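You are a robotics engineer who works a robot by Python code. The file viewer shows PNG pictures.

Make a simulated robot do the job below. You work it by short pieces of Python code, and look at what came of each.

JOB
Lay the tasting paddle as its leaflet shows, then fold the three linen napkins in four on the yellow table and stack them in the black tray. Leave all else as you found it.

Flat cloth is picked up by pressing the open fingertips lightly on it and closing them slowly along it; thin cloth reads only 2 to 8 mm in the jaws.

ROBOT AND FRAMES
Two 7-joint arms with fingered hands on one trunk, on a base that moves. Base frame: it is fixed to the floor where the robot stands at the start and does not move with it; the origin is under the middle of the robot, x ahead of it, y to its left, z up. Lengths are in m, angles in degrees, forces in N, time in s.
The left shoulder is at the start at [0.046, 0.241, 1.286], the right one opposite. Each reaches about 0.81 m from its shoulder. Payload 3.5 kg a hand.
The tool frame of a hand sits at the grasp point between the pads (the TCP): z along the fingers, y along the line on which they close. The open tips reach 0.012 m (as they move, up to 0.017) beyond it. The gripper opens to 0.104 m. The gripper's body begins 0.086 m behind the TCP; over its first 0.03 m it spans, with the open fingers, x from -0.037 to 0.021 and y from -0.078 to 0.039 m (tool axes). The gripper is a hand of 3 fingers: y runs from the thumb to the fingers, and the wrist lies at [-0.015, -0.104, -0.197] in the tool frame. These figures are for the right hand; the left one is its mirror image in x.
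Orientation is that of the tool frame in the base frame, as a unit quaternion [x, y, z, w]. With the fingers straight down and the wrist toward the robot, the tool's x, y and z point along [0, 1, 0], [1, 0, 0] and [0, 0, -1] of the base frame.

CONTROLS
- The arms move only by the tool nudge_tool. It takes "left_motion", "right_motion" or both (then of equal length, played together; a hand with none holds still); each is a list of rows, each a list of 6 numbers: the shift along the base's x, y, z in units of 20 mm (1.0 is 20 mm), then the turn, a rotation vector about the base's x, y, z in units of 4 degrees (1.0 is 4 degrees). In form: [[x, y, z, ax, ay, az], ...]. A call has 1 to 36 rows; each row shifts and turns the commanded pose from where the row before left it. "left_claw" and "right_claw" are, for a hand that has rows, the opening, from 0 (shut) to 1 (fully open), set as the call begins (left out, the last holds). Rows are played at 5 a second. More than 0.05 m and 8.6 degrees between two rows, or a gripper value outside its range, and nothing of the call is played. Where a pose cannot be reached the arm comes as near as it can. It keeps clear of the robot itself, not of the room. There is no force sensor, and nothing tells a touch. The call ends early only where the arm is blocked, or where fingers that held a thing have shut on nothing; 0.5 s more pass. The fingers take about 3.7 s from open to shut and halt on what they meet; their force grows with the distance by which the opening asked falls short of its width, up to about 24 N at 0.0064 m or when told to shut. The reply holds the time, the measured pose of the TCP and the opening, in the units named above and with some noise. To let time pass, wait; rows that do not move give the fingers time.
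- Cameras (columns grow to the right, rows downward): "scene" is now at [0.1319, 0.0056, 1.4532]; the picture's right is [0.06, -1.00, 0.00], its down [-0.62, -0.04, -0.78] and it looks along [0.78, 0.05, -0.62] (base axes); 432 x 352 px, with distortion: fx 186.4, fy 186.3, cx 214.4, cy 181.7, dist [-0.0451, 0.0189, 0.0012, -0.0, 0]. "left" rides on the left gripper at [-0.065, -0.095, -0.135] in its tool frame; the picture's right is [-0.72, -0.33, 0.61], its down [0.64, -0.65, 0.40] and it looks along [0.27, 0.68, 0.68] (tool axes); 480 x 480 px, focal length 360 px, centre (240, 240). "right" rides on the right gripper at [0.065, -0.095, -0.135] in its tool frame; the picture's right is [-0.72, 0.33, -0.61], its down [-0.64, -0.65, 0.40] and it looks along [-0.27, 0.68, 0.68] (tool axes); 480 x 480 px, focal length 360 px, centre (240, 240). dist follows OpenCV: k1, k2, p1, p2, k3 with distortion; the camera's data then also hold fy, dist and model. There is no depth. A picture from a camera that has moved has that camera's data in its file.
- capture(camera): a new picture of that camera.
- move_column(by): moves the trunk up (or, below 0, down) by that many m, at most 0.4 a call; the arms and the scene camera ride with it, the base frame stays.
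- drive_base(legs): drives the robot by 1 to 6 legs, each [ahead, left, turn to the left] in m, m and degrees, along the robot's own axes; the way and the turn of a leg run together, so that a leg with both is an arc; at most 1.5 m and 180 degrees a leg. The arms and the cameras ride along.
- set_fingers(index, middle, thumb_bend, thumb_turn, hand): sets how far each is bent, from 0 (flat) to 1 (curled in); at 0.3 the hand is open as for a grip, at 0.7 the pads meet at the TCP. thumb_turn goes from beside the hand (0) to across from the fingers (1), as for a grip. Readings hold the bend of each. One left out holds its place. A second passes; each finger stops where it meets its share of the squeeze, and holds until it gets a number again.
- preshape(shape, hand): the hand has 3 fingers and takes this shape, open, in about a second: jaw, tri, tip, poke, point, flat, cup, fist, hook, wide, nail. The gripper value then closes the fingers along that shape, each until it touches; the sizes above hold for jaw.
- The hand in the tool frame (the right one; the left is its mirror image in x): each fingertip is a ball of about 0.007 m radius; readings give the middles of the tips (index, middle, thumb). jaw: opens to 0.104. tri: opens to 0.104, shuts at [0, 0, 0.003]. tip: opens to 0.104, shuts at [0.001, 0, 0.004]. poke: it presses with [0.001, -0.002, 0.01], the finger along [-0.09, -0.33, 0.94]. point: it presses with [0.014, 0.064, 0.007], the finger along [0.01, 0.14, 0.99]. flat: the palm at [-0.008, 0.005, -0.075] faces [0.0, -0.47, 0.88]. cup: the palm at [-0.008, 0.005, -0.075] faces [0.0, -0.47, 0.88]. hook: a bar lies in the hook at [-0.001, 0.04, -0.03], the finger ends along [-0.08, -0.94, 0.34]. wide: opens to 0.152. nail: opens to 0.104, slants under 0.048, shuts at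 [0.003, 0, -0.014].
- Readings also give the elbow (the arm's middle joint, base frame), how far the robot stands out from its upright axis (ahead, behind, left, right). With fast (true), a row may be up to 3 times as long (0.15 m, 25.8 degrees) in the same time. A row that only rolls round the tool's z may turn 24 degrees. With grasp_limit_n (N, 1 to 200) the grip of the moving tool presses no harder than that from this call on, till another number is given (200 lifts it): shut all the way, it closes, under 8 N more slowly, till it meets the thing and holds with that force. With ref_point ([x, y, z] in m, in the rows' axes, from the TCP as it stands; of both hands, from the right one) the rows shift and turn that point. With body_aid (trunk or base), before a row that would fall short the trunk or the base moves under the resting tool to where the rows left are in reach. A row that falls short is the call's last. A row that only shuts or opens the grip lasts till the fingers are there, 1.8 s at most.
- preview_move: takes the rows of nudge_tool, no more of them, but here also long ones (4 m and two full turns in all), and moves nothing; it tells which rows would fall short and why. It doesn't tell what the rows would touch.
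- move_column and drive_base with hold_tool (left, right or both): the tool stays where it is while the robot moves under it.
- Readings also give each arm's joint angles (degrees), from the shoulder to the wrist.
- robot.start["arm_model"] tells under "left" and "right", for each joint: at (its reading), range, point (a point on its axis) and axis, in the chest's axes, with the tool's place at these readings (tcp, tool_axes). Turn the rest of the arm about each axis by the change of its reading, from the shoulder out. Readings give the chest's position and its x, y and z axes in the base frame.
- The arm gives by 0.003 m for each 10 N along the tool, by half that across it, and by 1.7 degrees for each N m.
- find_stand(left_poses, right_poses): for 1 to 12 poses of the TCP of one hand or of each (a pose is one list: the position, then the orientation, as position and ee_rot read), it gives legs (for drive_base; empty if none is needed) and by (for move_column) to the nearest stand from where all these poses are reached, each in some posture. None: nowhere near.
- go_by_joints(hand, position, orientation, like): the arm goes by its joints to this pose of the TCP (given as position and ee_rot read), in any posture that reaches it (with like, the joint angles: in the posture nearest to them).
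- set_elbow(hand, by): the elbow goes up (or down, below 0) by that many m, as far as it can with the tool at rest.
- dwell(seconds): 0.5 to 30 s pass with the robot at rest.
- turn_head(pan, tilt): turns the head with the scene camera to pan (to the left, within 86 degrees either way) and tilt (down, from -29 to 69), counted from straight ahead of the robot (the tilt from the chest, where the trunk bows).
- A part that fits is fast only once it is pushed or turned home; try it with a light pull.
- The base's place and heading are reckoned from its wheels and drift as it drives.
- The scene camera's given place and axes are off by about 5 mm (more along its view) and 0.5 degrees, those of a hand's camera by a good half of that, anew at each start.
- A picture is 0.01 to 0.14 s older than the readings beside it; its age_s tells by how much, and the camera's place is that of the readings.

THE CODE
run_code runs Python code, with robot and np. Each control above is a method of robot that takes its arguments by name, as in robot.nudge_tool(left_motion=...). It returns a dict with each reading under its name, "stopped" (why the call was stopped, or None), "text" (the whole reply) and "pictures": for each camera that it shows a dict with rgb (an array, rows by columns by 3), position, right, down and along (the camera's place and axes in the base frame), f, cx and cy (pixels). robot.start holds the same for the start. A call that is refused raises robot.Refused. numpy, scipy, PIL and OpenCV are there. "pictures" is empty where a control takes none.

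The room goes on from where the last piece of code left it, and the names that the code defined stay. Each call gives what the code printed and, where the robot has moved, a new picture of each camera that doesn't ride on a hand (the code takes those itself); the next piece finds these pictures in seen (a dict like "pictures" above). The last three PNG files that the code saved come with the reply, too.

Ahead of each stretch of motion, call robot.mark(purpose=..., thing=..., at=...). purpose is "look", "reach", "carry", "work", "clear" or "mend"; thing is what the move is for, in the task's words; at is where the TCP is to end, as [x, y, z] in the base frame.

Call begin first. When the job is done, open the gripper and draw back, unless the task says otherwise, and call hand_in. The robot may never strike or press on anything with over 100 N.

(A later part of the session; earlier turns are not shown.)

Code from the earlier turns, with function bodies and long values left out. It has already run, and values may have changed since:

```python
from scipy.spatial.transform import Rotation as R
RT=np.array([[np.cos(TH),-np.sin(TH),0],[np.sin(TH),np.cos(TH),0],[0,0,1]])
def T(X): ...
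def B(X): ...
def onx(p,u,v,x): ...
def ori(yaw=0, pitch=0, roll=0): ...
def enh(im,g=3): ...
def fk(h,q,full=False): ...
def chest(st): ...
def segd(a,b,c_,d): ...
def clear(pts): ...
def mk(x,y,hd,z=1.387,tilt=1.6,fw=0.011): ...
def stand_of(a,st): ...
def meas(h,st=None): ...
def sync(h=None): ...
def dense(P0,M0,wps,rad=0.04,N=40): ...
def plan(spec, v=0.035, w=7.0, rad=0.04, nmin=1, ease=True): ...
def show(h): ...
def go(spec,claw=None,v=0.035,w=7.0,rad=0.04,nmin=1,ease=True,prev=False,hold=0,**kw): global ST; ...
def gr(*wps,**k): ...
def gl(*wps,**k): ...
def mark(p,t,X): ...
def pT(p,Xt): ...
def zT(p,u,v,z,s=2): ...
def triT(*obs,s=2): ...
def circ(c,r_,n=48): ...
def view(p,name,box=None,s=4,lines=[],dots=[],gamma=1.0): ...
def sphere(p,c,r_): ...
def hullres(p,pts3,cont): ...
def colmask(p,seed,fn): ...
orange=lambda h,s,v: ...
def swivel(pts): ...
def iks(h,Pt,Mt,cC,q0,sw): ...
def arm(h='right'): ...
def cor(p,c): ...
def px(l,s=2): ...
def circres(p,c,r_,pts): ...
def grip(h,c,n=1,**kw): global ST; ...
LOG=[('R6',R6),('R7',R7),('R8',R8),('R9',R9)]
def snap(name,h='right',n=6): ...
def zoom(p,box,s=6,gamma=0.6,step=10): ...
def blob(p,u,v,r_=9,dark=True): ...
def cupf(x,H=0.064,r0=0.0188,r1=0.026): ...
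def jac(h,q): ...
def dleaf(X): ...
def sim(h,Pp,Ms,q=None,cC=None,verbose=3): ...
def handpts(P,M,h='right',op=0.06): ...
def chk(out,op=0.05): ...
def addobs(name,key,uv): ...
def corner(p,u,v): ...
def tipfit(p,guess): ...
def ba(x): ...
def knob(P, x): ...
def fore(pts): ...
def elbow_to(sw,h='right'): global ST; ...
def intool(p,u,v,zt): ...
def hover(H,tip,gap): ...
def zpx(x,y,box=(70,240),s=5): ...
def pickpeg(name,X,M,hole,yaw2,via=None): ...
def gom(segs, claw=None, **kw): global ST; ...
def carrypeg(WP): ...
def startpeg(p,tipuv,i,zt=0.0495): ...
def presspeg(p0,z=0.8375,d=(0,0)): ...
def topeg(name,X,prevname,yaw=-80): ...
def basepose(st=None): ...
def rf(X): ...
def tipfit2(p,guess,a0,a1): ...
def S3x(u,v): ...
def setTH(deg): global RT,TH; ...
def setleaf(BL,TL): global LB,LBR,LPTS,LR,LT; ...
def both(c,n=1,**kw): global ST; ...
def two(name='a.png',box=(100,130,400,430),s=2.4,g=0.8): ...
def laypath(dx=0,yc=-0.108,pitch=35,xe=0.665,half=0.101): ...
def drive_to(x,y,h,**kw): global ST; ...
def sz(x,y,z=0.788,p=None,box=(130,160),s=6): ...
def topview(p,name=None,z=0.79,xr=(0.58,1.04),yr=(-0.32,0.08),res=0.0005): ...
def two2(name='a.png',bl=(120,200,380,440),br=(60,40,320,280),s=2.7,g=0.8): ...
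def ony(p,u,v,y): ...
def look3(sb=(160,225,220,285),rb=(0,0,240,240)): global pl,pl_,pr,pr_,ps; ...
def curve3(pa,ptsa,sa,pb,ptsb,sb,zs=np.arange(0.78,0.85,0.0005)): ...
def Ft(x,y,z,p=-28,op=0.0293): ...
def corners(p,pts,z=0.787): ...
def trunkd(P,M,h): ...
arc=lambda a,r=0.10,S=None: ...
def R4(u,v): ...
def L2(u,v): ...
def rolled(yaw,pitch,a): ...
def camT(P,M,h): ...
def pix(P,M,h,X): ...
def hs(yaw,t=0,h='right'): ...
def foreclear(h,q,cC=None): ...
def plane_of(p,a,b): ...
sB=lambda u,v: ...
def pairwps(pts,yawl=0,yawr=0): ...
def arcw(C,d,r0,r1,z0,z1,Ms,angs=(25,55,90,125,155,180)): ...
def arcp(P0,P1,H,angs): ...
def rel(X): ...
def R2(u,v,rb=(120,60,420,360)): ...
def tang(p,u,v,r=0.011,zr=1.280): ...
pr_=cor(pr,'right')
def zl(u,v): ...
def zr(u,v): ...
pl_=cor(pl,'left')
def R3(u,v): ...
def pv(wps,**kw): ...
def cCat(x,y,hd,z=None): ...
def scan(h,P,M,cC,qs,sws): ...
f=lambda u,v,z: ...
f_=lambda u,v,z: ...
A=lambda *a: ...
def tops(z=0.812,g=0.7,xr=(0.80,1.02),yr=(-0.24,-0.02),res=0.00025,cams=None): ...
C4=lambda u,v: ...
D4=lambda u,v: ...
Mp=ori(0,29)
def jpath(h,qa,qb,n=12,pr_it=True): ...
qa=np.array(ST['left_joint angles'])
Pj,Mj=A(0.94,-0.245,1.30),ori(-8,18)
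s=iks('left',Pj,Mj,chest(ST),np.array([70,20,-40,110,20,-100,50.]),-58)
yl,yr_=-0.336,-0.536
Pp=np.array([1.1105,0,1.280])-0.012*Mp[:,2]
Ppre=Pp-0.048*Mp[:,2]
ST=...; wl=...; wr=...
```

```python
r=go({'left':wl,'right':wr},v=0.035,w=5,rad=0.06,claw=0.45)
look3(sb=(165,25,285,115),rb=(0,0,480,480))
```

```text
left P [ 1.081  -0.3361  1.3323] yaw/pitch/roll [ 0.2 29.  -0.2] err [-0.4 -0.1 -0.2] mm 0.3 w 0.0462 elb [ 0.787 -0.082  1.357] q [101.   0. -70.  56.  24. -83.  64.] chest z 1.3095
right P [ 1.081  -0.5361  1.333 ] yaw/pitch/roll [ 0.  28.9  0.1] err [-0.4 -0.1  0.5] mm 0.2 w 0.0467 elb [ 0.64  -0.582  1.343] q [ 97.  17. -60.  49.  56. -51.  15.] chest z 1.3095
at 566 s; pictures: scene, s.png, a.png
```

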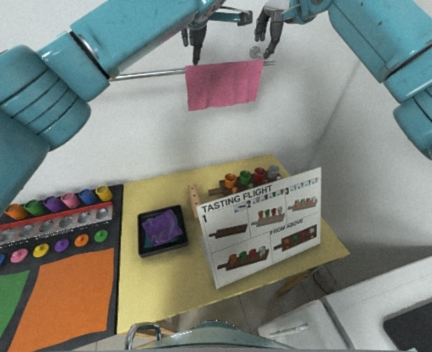

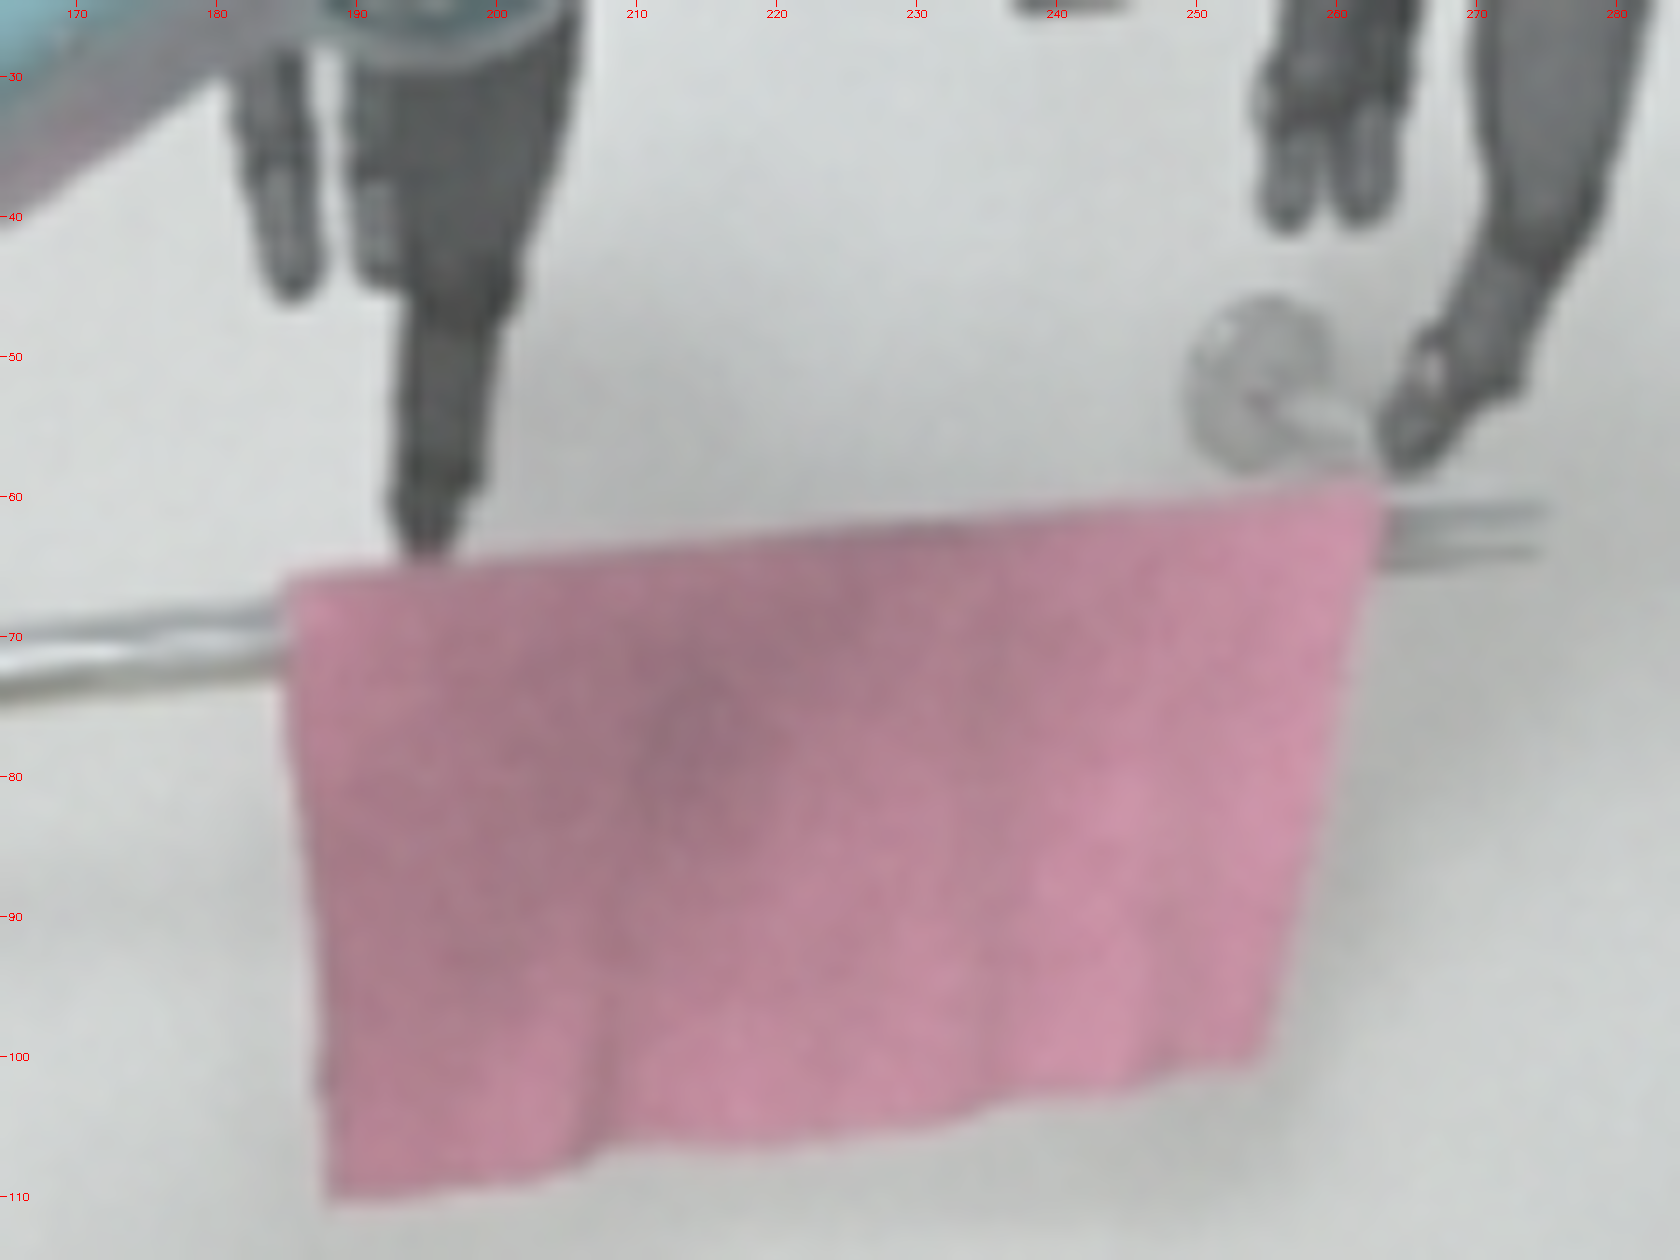

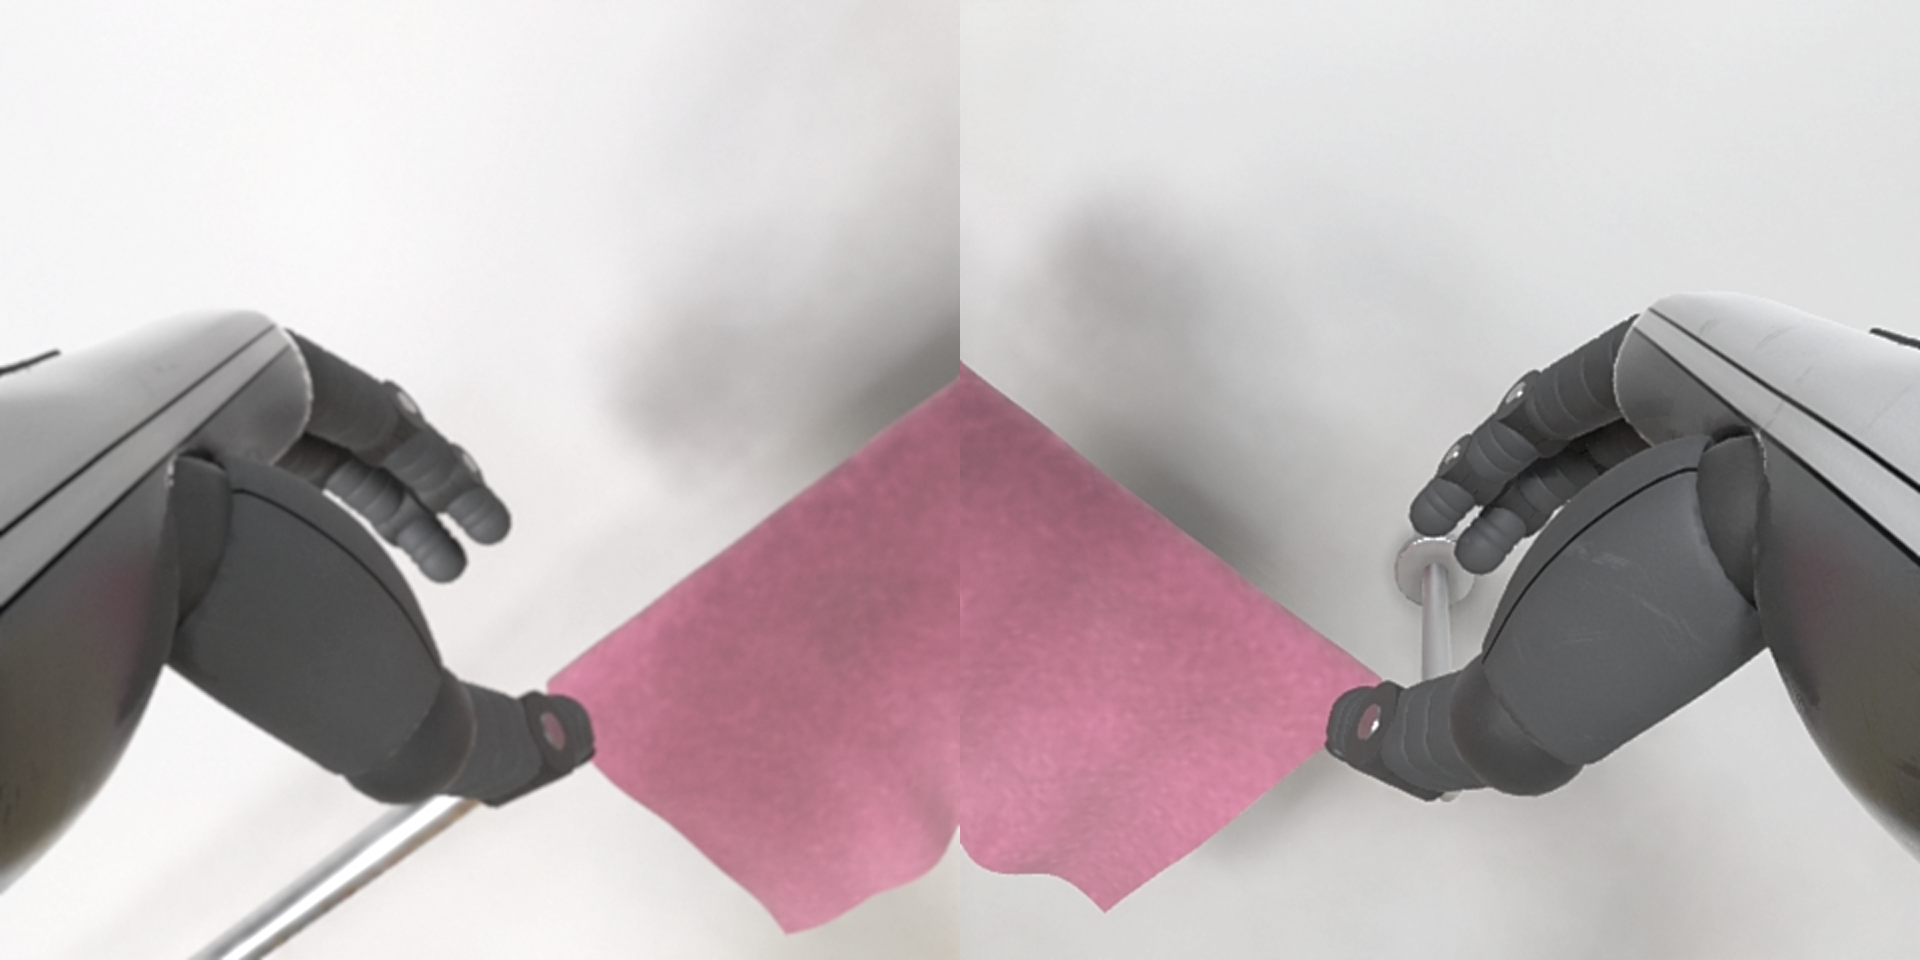

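```python
for uv in ((548,681),(700,567),(830,471),(958,375)): print('L',tang(pl_,*uv))
for uv in ((1382-960,680),(1250-960,581),(1100-960,467),(2,362)): print('R',tang(pr_,*uv))
for uv in ((215,958),(330,880),(440,808)): print('rail',zT(pl_,*uv,1.280).round(4))
print(onx(pl_,*L2(596,757),1.099).round(4),onx(pr_,*L2(1327-960,745),1.099).round(4))
print('FL',onx(pl_,*L2(787,933),1.099).round(4),'FR',onx(pr_,*L2(1105-960,911),1.099).round(4))
# same numbers for purple, from the log
idx=[i for i,(n,p) in enumerate(LOG) if n=='L' and abs(T(p['st']['left_position'])[2]-1.33)<0.01 and T(p['st']['left_position'])[1]>0.2]
print(idx)
i=idx[0];pa=cor(LOG[i][1],'left');pb=cor(LOG[i+1][1],'right')
print([tang(pa,*uv) for uv in ((560,663),(700,555),(830,462),(958,364))])
print([tang(pb,*uv) for uv in ((1395-960,682),(1250-960,568),(1100-960,455),(2,349))])
print('FL',onx(pa,*L2(785,910),1.099).round(4),'FR',onx(pb,*L2(1107-960,912),1.099).round(4),'BR',onx(pb,*L2(1185-960,866),1.121).round(4))
```

```text
L (np.float64(1.1093), np.float64(-0.3161))
L (np.float64(1.1091), np.float64(-0.3741))
L (np.float64(1.1083), np.float64(-0.4172))
L (np.float64(1.1082), np.float64(-0.4552))
R (np.float64(1.1098), np.float64(-0.5607))
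R (np.float64(1.1095), np.float64(-0.5082))
R (np.float64(1.1098), np.float64(-0.4559))
R (np.float64(1.1101), np.float64(-0.4134))
rail [ 1.1159 -0.139   1.28  ]
rail [ 1.1126 -0.2055  1.28  ]
rail [ 1.1087 -0.2603  1.28  ]
[ 1.099  -0.3157  1.2695] [ 1.099  -0.5567  1.2707]
FL [ 1.099  -0.3133  1.1696] FR [ 1.099  -0.5483  1.1662]
[281, 287]
[(np.float64(1.1114), np.float64(0.2486)), (np.float64(1.1113), np.float64(0.195)), (np.float64(1.1084), np.float64(0.1525)), (np.float64(1.1083), np.float64(0.1145))]
[(np.float64(1.1108), np.float64(0.0106)), (np.float64(1.1121), np.float64(0.0689)), (np.float64(1.1112), np.float64(0.1209)), (np.float64(1.1113), np.float64(0.1632))]
FL [1.099  0.2528 1.1779] FR [1.099  0.026  1.1662] BR [1.121  0.009  1.1748]
at 566 s; pictures: none, as the robot has not moved
```

```python
yl,yr_=-0.338,-0.5385
PIT=31;Mp=ori(0,PIT)
Pp=np.array([1.1095,0,1.280])-0.0115*Mp[:,2]
mark('reach','pink napkin on the rail',Pp+[0,yl,0])
a=go({'left':[(Pp+[0,yl,0],Mp)],'right':[(Pp+[0,yr_,0],Mp)]},v=0.012)
a=both(0,grasp_limit_n=4)
look3(sb=(165,25,285,115),rb=(0,0,480,480))
for h in ('left','right'): print(np.round(ST[h+'_fingertips'],4),ST[h+'_grip_width'])
```

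```text
left P [ 1.1032 -0.3378  1.2894] yaw/pitch/roll [ 0.1 31.  -0.4] err [-0.4  0.2 -0.5] mm 0.4 w 0.0462 elb [ 0.79  -0.081  1.335] q [ 96.   1. -73.  55.  20. -78.  68.] chest z 1.3126
right P [ 1.1034 -0.5385  1.2899] yaw/pitch/roll [ 0.  31.1 -0.1] err [-0.2  0.   0. ] mm 0.2 w 0.0467 elb [ 0.646 -0.574  1.32 ] q [ 92.  15. -60.  46.  54. -43.  14.] chest z 1.3126
None t 570.7
left P [ 1.1008 -0.3374  1.295 ] yaw/pitch/roll [ 0.2 31.4 -0.4] err [-2.8  0.6  5.1] mm 0.6 w 0.0 elb [ 0.789 -0.08   1.336] q [ 96.   1. -73.  55.  20. -78.  68.] chest z 1.3127
right P [ 1.101  -0.5377  1.295 ] yaw/pitch/roll [ 0.1 31.5 -0.1] err [-2.6  0.8  5.1] mm 0.5 w 0.0008 elb [ 0.645 -0.574  1.322] q [ 92.  16. -60.  46.  54. -43.  14.] chest z 1.3127
[[-0.0065  0.0064  0.0052]
 [ 0.0111  0.0069  0.004 ]
 [ 0.001  -0.0056  0.0032]] 0.0
[[ 0.0058  0.0068  0.0032]
 [-0.0108  0.0101  0.0054]
 [-0.0002 -0.0061  0.0032]] 0.0008
at 572 s; pictures: scene, s.png, a.png
```

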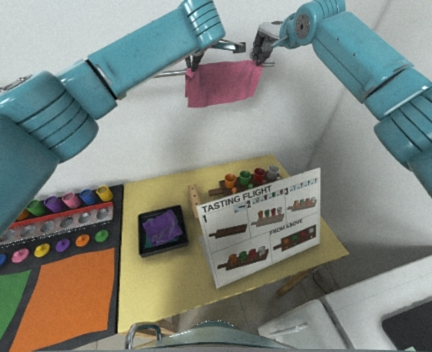

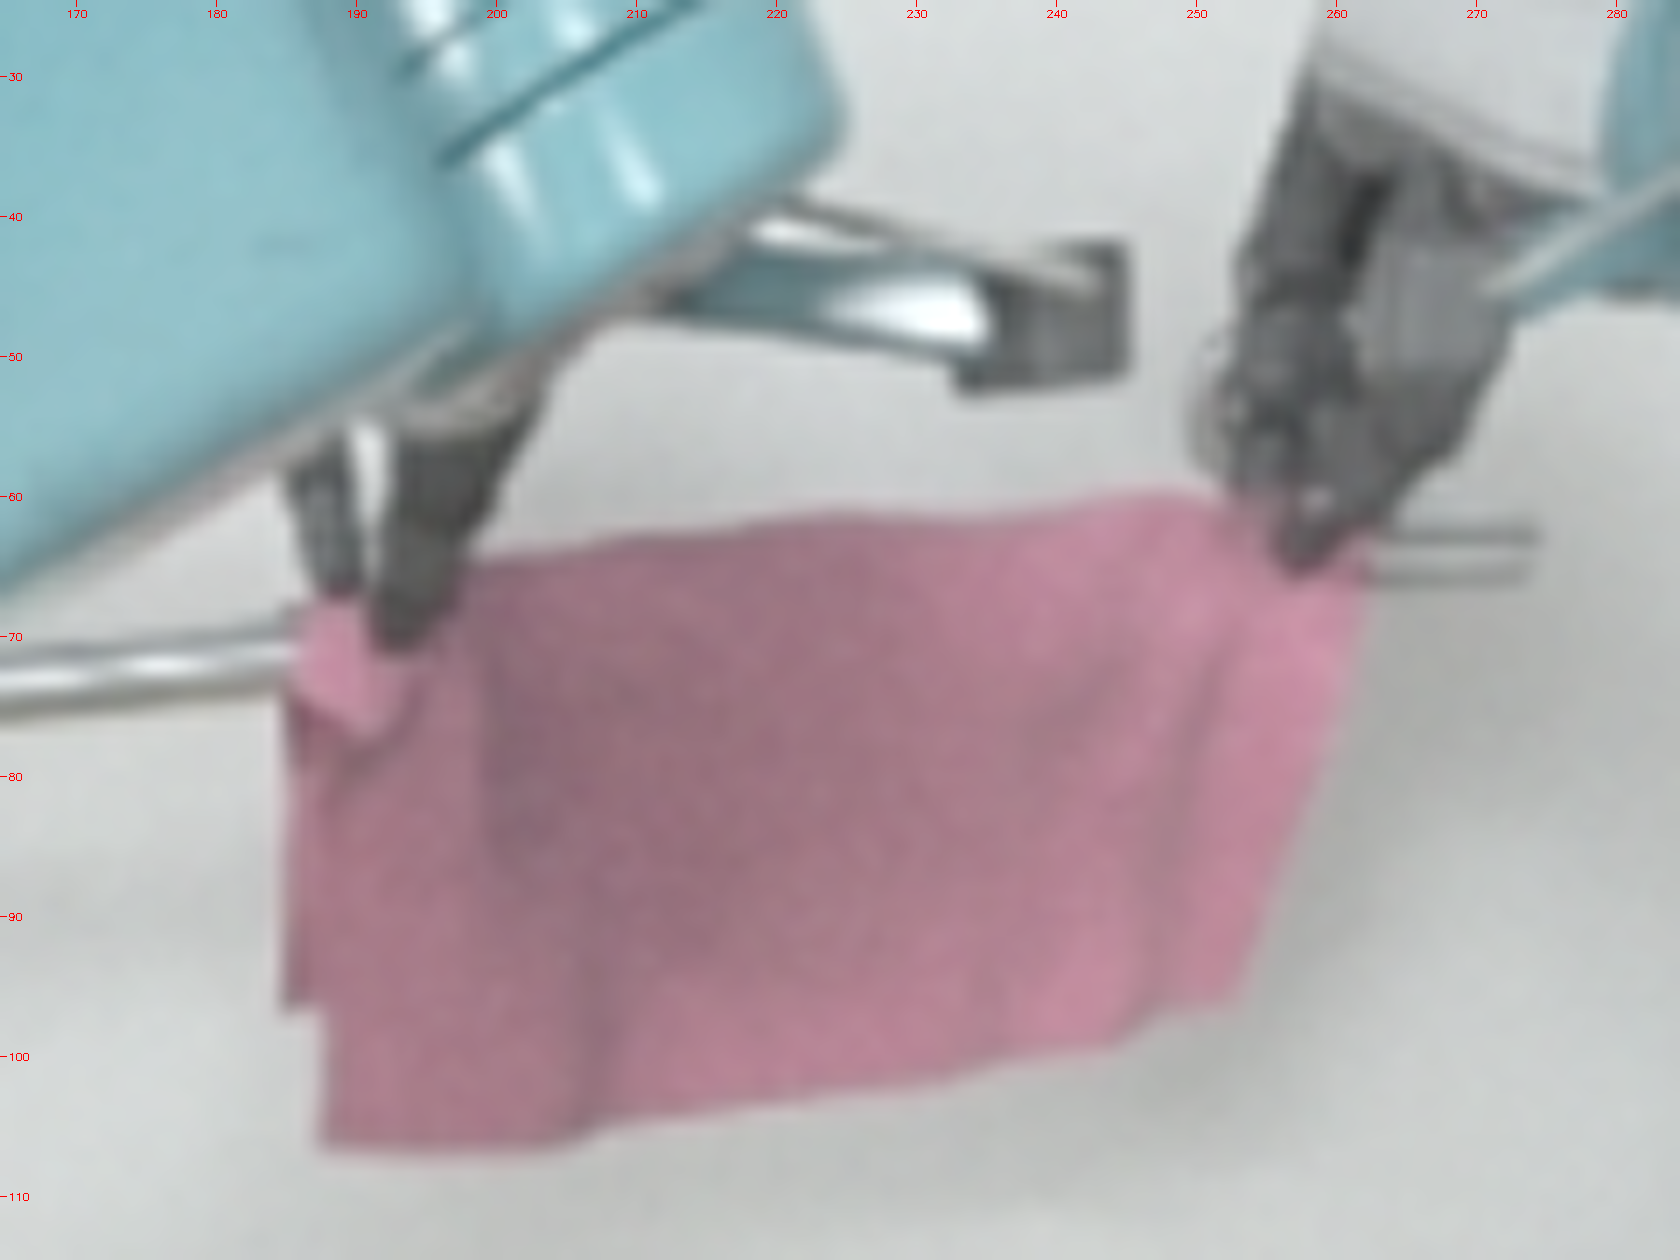

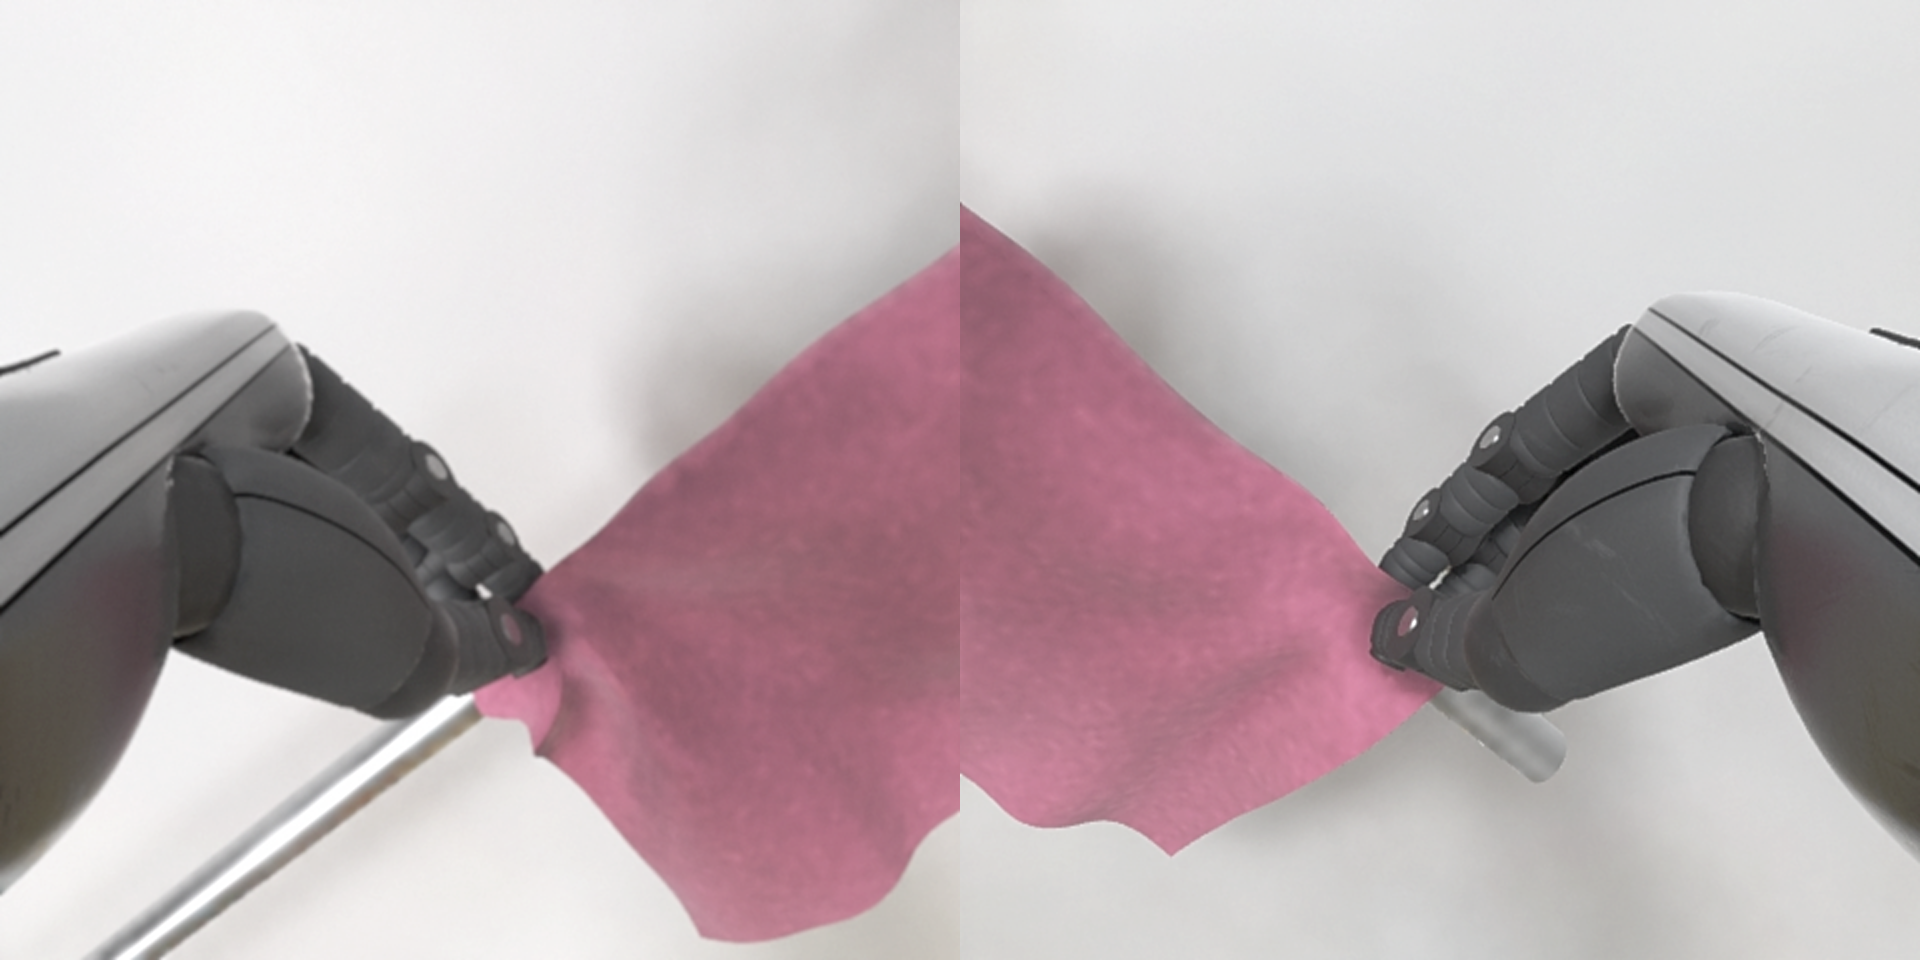

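```python
for i in range(281,312):
    n,p=LOG[i]
    if n=='L': print(i,T(p['st']['left_position']).round(4),np.round(p['st']['left_fingertips'],4)[:,1],np.round(p['st']['right_fingertips'],4)[:,1])
mark('carry','pink napkin to the yellow table',(0.668,-0.005,0.807))
P1=Pp-0.011*Mp[:,2]
a=gom([(pairwps([(P1[0],P1[2],PIT)]),dict(v=0.003,ease=False)),
       (pairwps([(P1[0]-0.003,P1[2]+0.03,PIT)]),dict(v=0.007,ease=False))],claw=0,grasp_limit_n=15)
look3(sb=(165,25,285,115),rb=(0,0,480,480))
for h in ('left','right'): print(np.round(ST[h+'_fingertips'],4),ST[h+'_grip_width'])
```

```text
281 [1.0817 0.2349 1.3307] [ 0.0296  0.031  -0.0312] [ 0.0299  0.0295 -0.0312]
284 [1.1047 0.2278 1.2928] [ 0.0074  0.0101 -0.0089] [ 0.009   0.0105 -0.0113]
287 [1.098  0.2281 1.3282] [ 0.0065  0.0057 -0.0063] [ 0.0044  0.0027 -0.0071]
290 [0.9007 0.2324 1.2499] [ 0.0065  0.0057 -0.0063] [ 0.0044  0.0027 -0.0071]
293 [ 0.7997 -0.005   0.9596] [ 0.0065  0.0057 -0.0063] [ 0.0046  0.0027 -0.0065]
296 [ 0.7845 -0.0044  0.925 ] [ 0.0065  0.0057 -0.0063] [ 0.0046  0.0027 -0.0065]
299 [ 0.673  -0.0034  0.8085] [ 0.0065  0.0057 -0.0063] [ 0.0046  0.0027 -0.0065]
302 [ 0.7551 -0.1212  0.8748] [ 0.0285  0.0295 -0.0296] [ 0.0228  0.0233 -0.024 ]
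305 [ 0.7375 -0.2147  0.8073] [ 0.0357  0.0356 -0.036 ] [ 0.0228  0.0233 -0.024 ]
308 [ 0.7393 -0.1936  0.792 ] [ 0.0038  0.0012 -0.0111] [ 0.0001  0.0006 -0.004 ]
311 [ 0.7404 -0.1706  0.8419] [ 0.004  -0.0003 -0.0082] [ 0.0001  0.0034 -0.0048]
left P [ 1.0947 -0.3371  1.3294] yaw/pitch/roll [ 0.1 31.  -0.4] err [-0.2  0.9  0.1] mm 0.4 w 0.0 elb [ 0.787 -0.084  1.355] q [100.  -0. -71.  54.  22. -80.  64.] chest z 1.3126
right P [ 1.0943 -0.5394  1.3303] yaw/pitch/roll [ 0.1 31.1 -0.1] err [-0.7 -0.9  1. ] mm 0.1 w 0.0 elb [ 0.644 -0.574  1.341] q [ 96.  16. -59.  46.  55. -47.  13.] chest z 1.3126
[[-0.0066  0.0042  0.0058]
 [ 0.0101  0.0017  0.0021]
 [ 0.0013 -0.0044  0.0025]] 0.0
[[ 0.0073  0.0057  0.0036]
 [-0.0108  0.0056  0.0038]
 [-0.0002 -0.005   0.0028]] 0.0
at 575 s; pictures: scene, s.png, a.png
```

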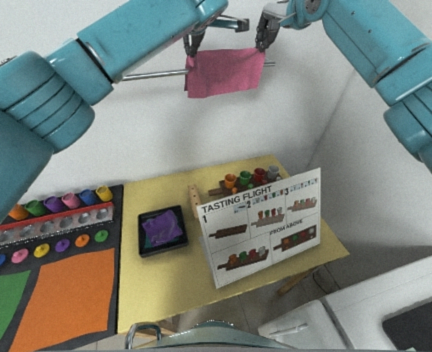

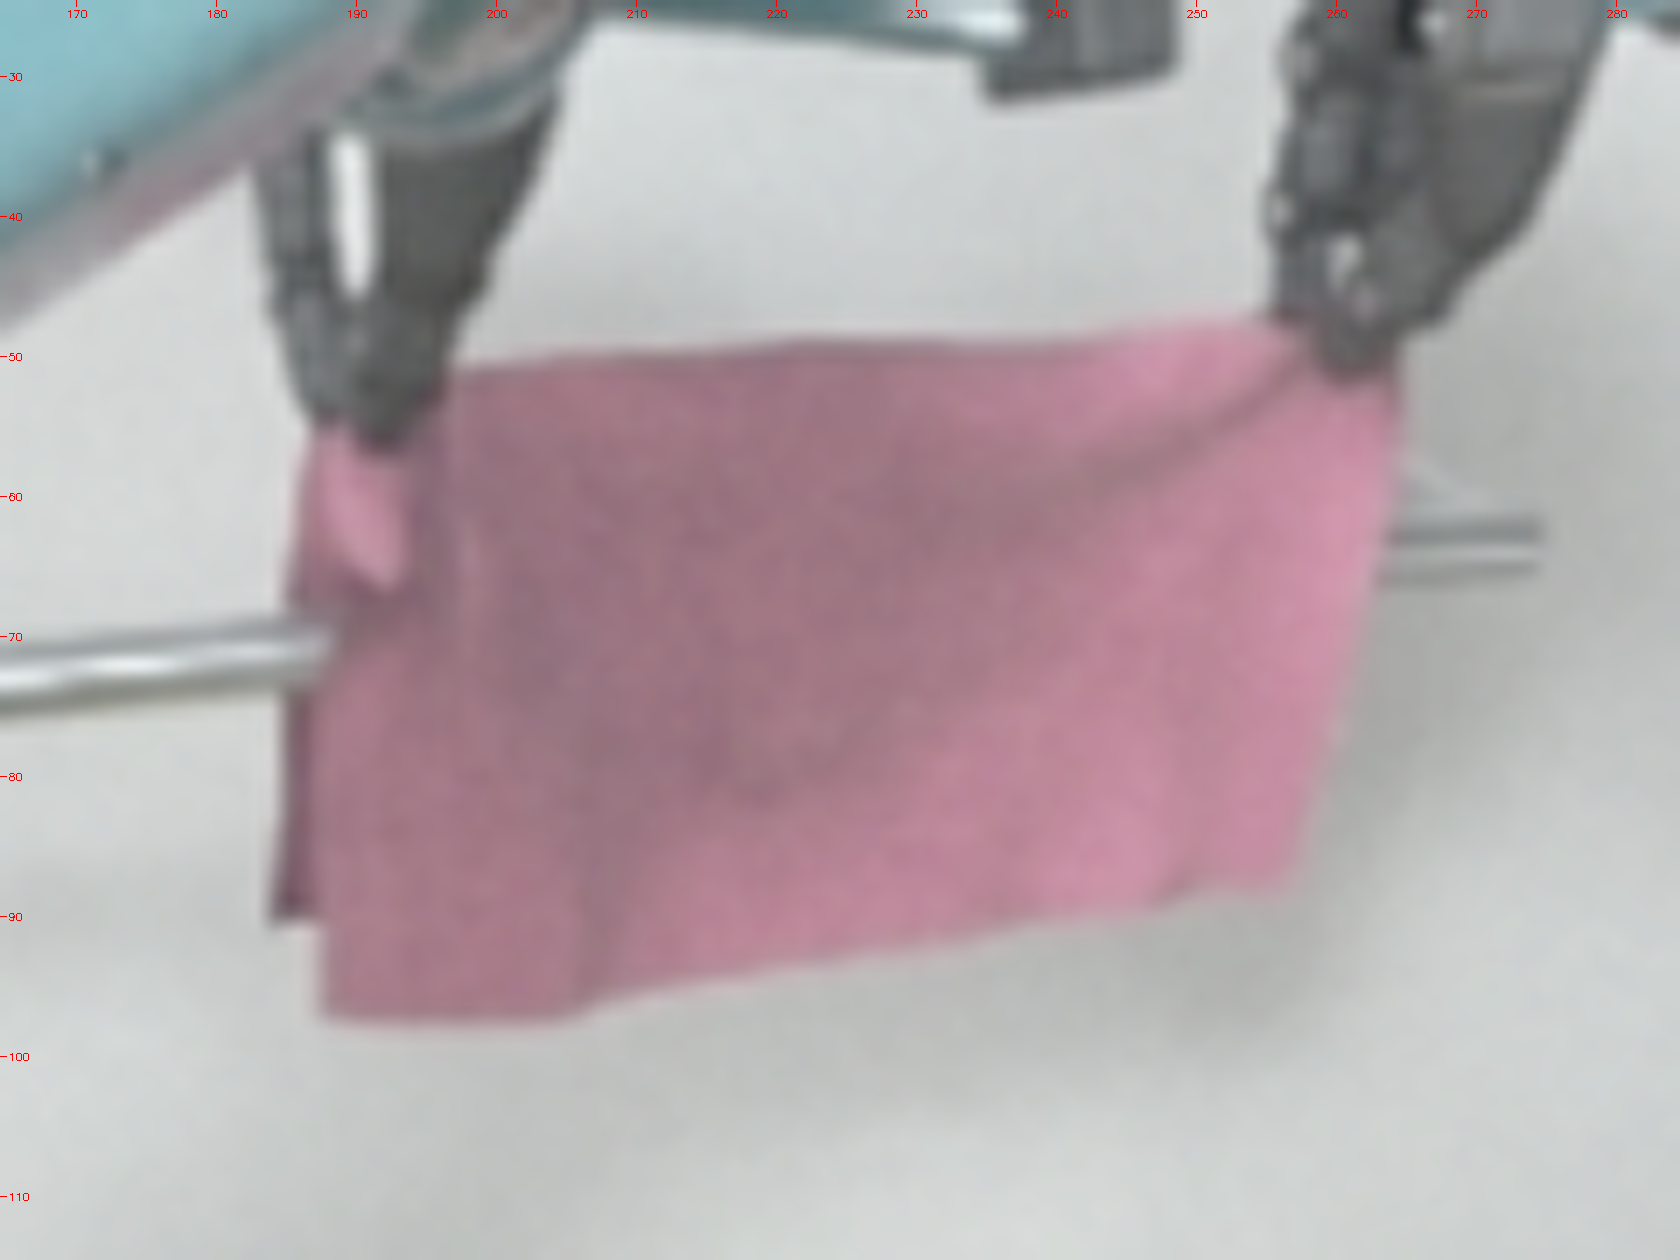

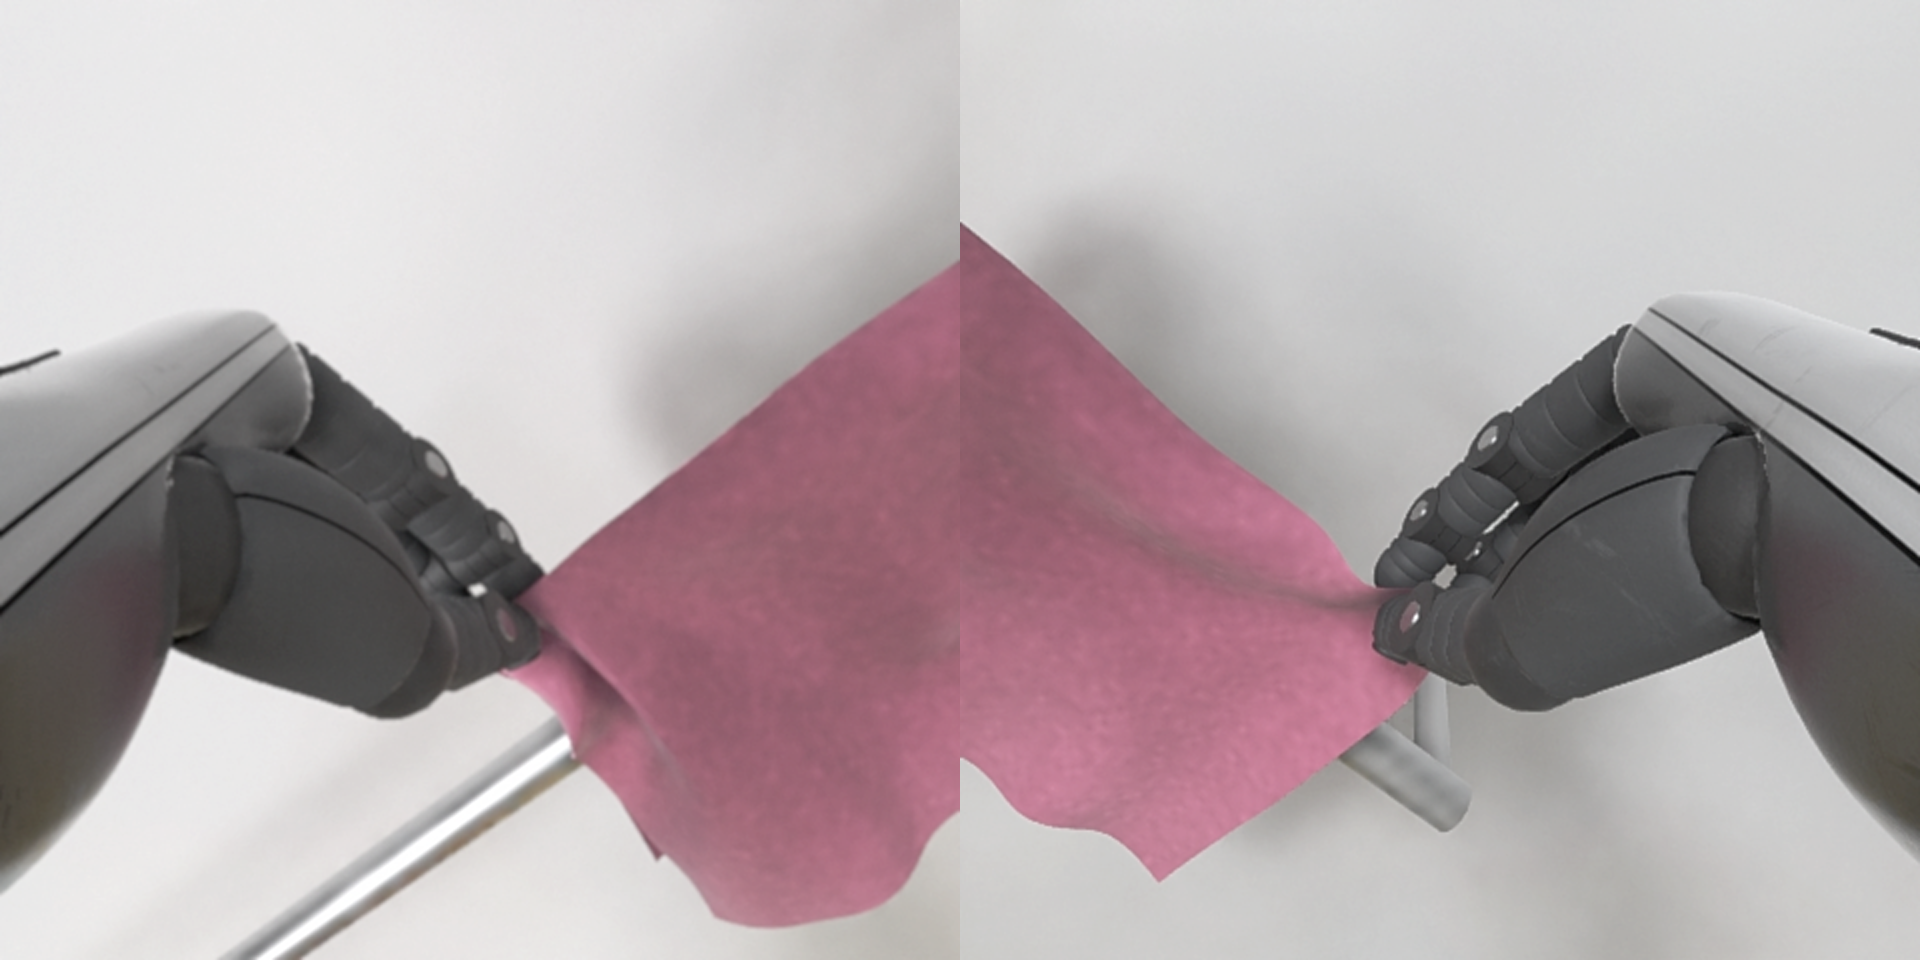

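```python
def pair(cx,cy,z,yaw,pit,half=0.1005,dl=(0,0,0),dr=(0,0,0)):
    u=np.array([-np.sin(np.radians(yaw)),np.cos(np.radians(yaw)),0])*half;c=np.array([cx,cy,z])
    return (c+u,ori(yaw+dl[0],pit+dl[1],dl[2])),(c-u,ori(yaw+dr[0],pit+dr[1],dr[2]))
def pairs(L_):
    ps_=[pair(*a) if isinstance(a,tuple) else pair(**a) for a in L_]
    return {'left':[p[0] for p in ps_],'right':[p[1] for p in ps_]}
cy0=(yl+yr_)/2
spec=pairs([(1.085,cy0,1.385,0,32),(1.045,cy0+0.003,1.425,-1,35),(0.99,-0.40,1.385,-9,36),(0.955,-0.345,1.26,-16,30)])
out=go(spec,v=0.022,w=4,rad=0.04,prev=True)
for h in out: q=sim(h,out[h][1],out[h][2],verbose=3)
```

```text
17 every row is in reach
left fingertips at the last pose, as now bent (base frame): [[0.959, 0.348, 1.258], [0.949, 0.364, 1.259], [0.947, 0.352, 1.256]]
right fingertips at the last pose, as now bent (base frame): [[1.019, 0.17, 1.26], [1.024, 0.153, 1.26], [1.011, 0.16, 1.256]]
0 [ 1.095 -0.338  1.329] [100.  -0. -71.  53.  22. -80.  64.] err 0.000 sw -75 elb [ 0.79 -0.09  1.36] leaf: fore 0.363 hand 0.395 cam 0.382
3 [ 1.082 -0.337  1.382] [105.  -2. -69.  52.  24. -82.  61.] err 0.000 sw -76 elb [ 0.78 -0.09  1.38] leaf: fore 0.391 hand 0.432 cam 0.426
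6 [ 1.042 -0.329  1.416] [107.   4. -68.  67.  24. -90.  62.] err 0.000 sw -77 elb [ 0.79 -0.06  1.39] leaf: fore 0.411 hand 0.440 cam 0.441
9 [ 1.013 -0.305  1.388] [101.  14. -67.  88.  25. -93.  65.] err 0.000 sw -76 elb [ 0.8  -0.01  1.36] leaf: fore 0.408 hand 0.403 cam 0.408
12 [ 0.997 -0.281  1.338] [ 95.  22. -67. 101.  26. -93.  67.] err 0.000 sw -75 elb [0.81 0.03 1.33] leaf: fore 0.390 hand 0.351 cam 0.362
15 [ 0.987 -0.258  1.283] [ 89.  29. -68. 110.  26. -90.  68.] err 0.000 sw -74 elb [0.81 0.07 1.3 ] leaf: fore 0.365 hand 0.300 cam 0.314
17 [ 0.983 -0.248  1.26 ] [ 86.  32. -68. 113.  26. -88.  69.] err 0.000 sw -74 elb [0.8  0.08 1.29] leaf: fore 0.352 hand 0.279 cam 0.294
0 [ 1.095 -0.538  1.329] [ 96.  15. -59.  45.  55. -47.  13.] err 0.000 sw 61 elb [ 0.64 -0.57  1.34] leaf: fore 0.350 hand 0.393 cam 0.382
3 [ 1.082 -0.538  1.381] [101.  15. -58.  45.  57. -51.  12.] err 0.000 sw 60 elb [ 0.64 -0.57  1.37] leaf: fore 0.377 hand 0.430 cam 0.425
6 [ 1.034 -0.53   1.417] [101.  25. -58.  68.  50. -59.  27.] err 0.000 sw 63 elb [ 0.62 -0.62  1.36] leaf: fore 0.387 hand 0.437 cam 0.442
9 [ 0.985 -0.504  1.388] [ 97.  31. -60.  91.  39. -71.  47.] err 0.000 sw 68 elb [ 0.6  -0.64  1.34] leaf: fore 0.379 hand 0.389 cam 0.407
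12 [ 0.956 -0.477  1.338] [ 92.  32. -63. 102.  33. -80.  58.] err 0.000 sw 71 elb [ 0.6  -0.64  1.32] leaf: fore 0.363 hand 0.332 cam 0.362
15 [ 0.936 -0.452  1.283] [ 88.  30. -67. 109.  27. -87.  66.] err 0.000 sw 73 elb [ 0.6  -0.64  1.3 ] leaf: fore 0.340 hand 0.273 cam 0.315
17 [ 0.927 -0.442  1.26 ] [ 86.  29. -69. 112.  25. -90.  69.] err 0.000 sw 74 elb [ 0.61 -0.63  1.29] leaf: fore 0.330 hand 0.249 cam 0.295
at 575 s; pictures: scene
```

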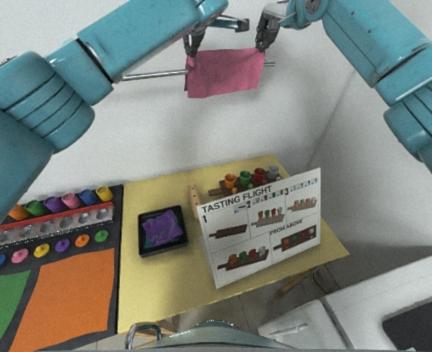

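```python
r=go(spec,v=0.02,w=4,rad=0.04)
look3(sb=(140,50,280,160),rb=(0,0,480,480))
for h in ('left','right'): print(np.round(ST[h+'_fingertips'],4)[:,1],ST[h+'_grip_width'])
```

```text
left P [ 0.9825 -0.2479  1.2599] yaw/pitch/roll [-15.9  30.1  -0.5] err [-0.2  0.5 -0.1] mm 0.5 w 0.0 elb [0.803 0.085 1.291] q [ 87.  33. -69. 113.  27. -88.  70.] chest z 1.3106
right P [ 0.9266 -0.4421  1.2608] yaw/pitch/roll [-16.   29.9  -0.2] err [-0.7 -0.5  0.8] mm 0.2 w 0.0 elb [ 0.607 -0.633  1.29 ] q [ 87.  29. -69. 112.  26. -90.  70.] chest z 1.3106
[ 0.0042  0.0017 -0.0044] 0.0
[ 0.0057  0.0056 -0.005 ] 0.0
at 579 s; pictures: scene, s.png, a.png
```

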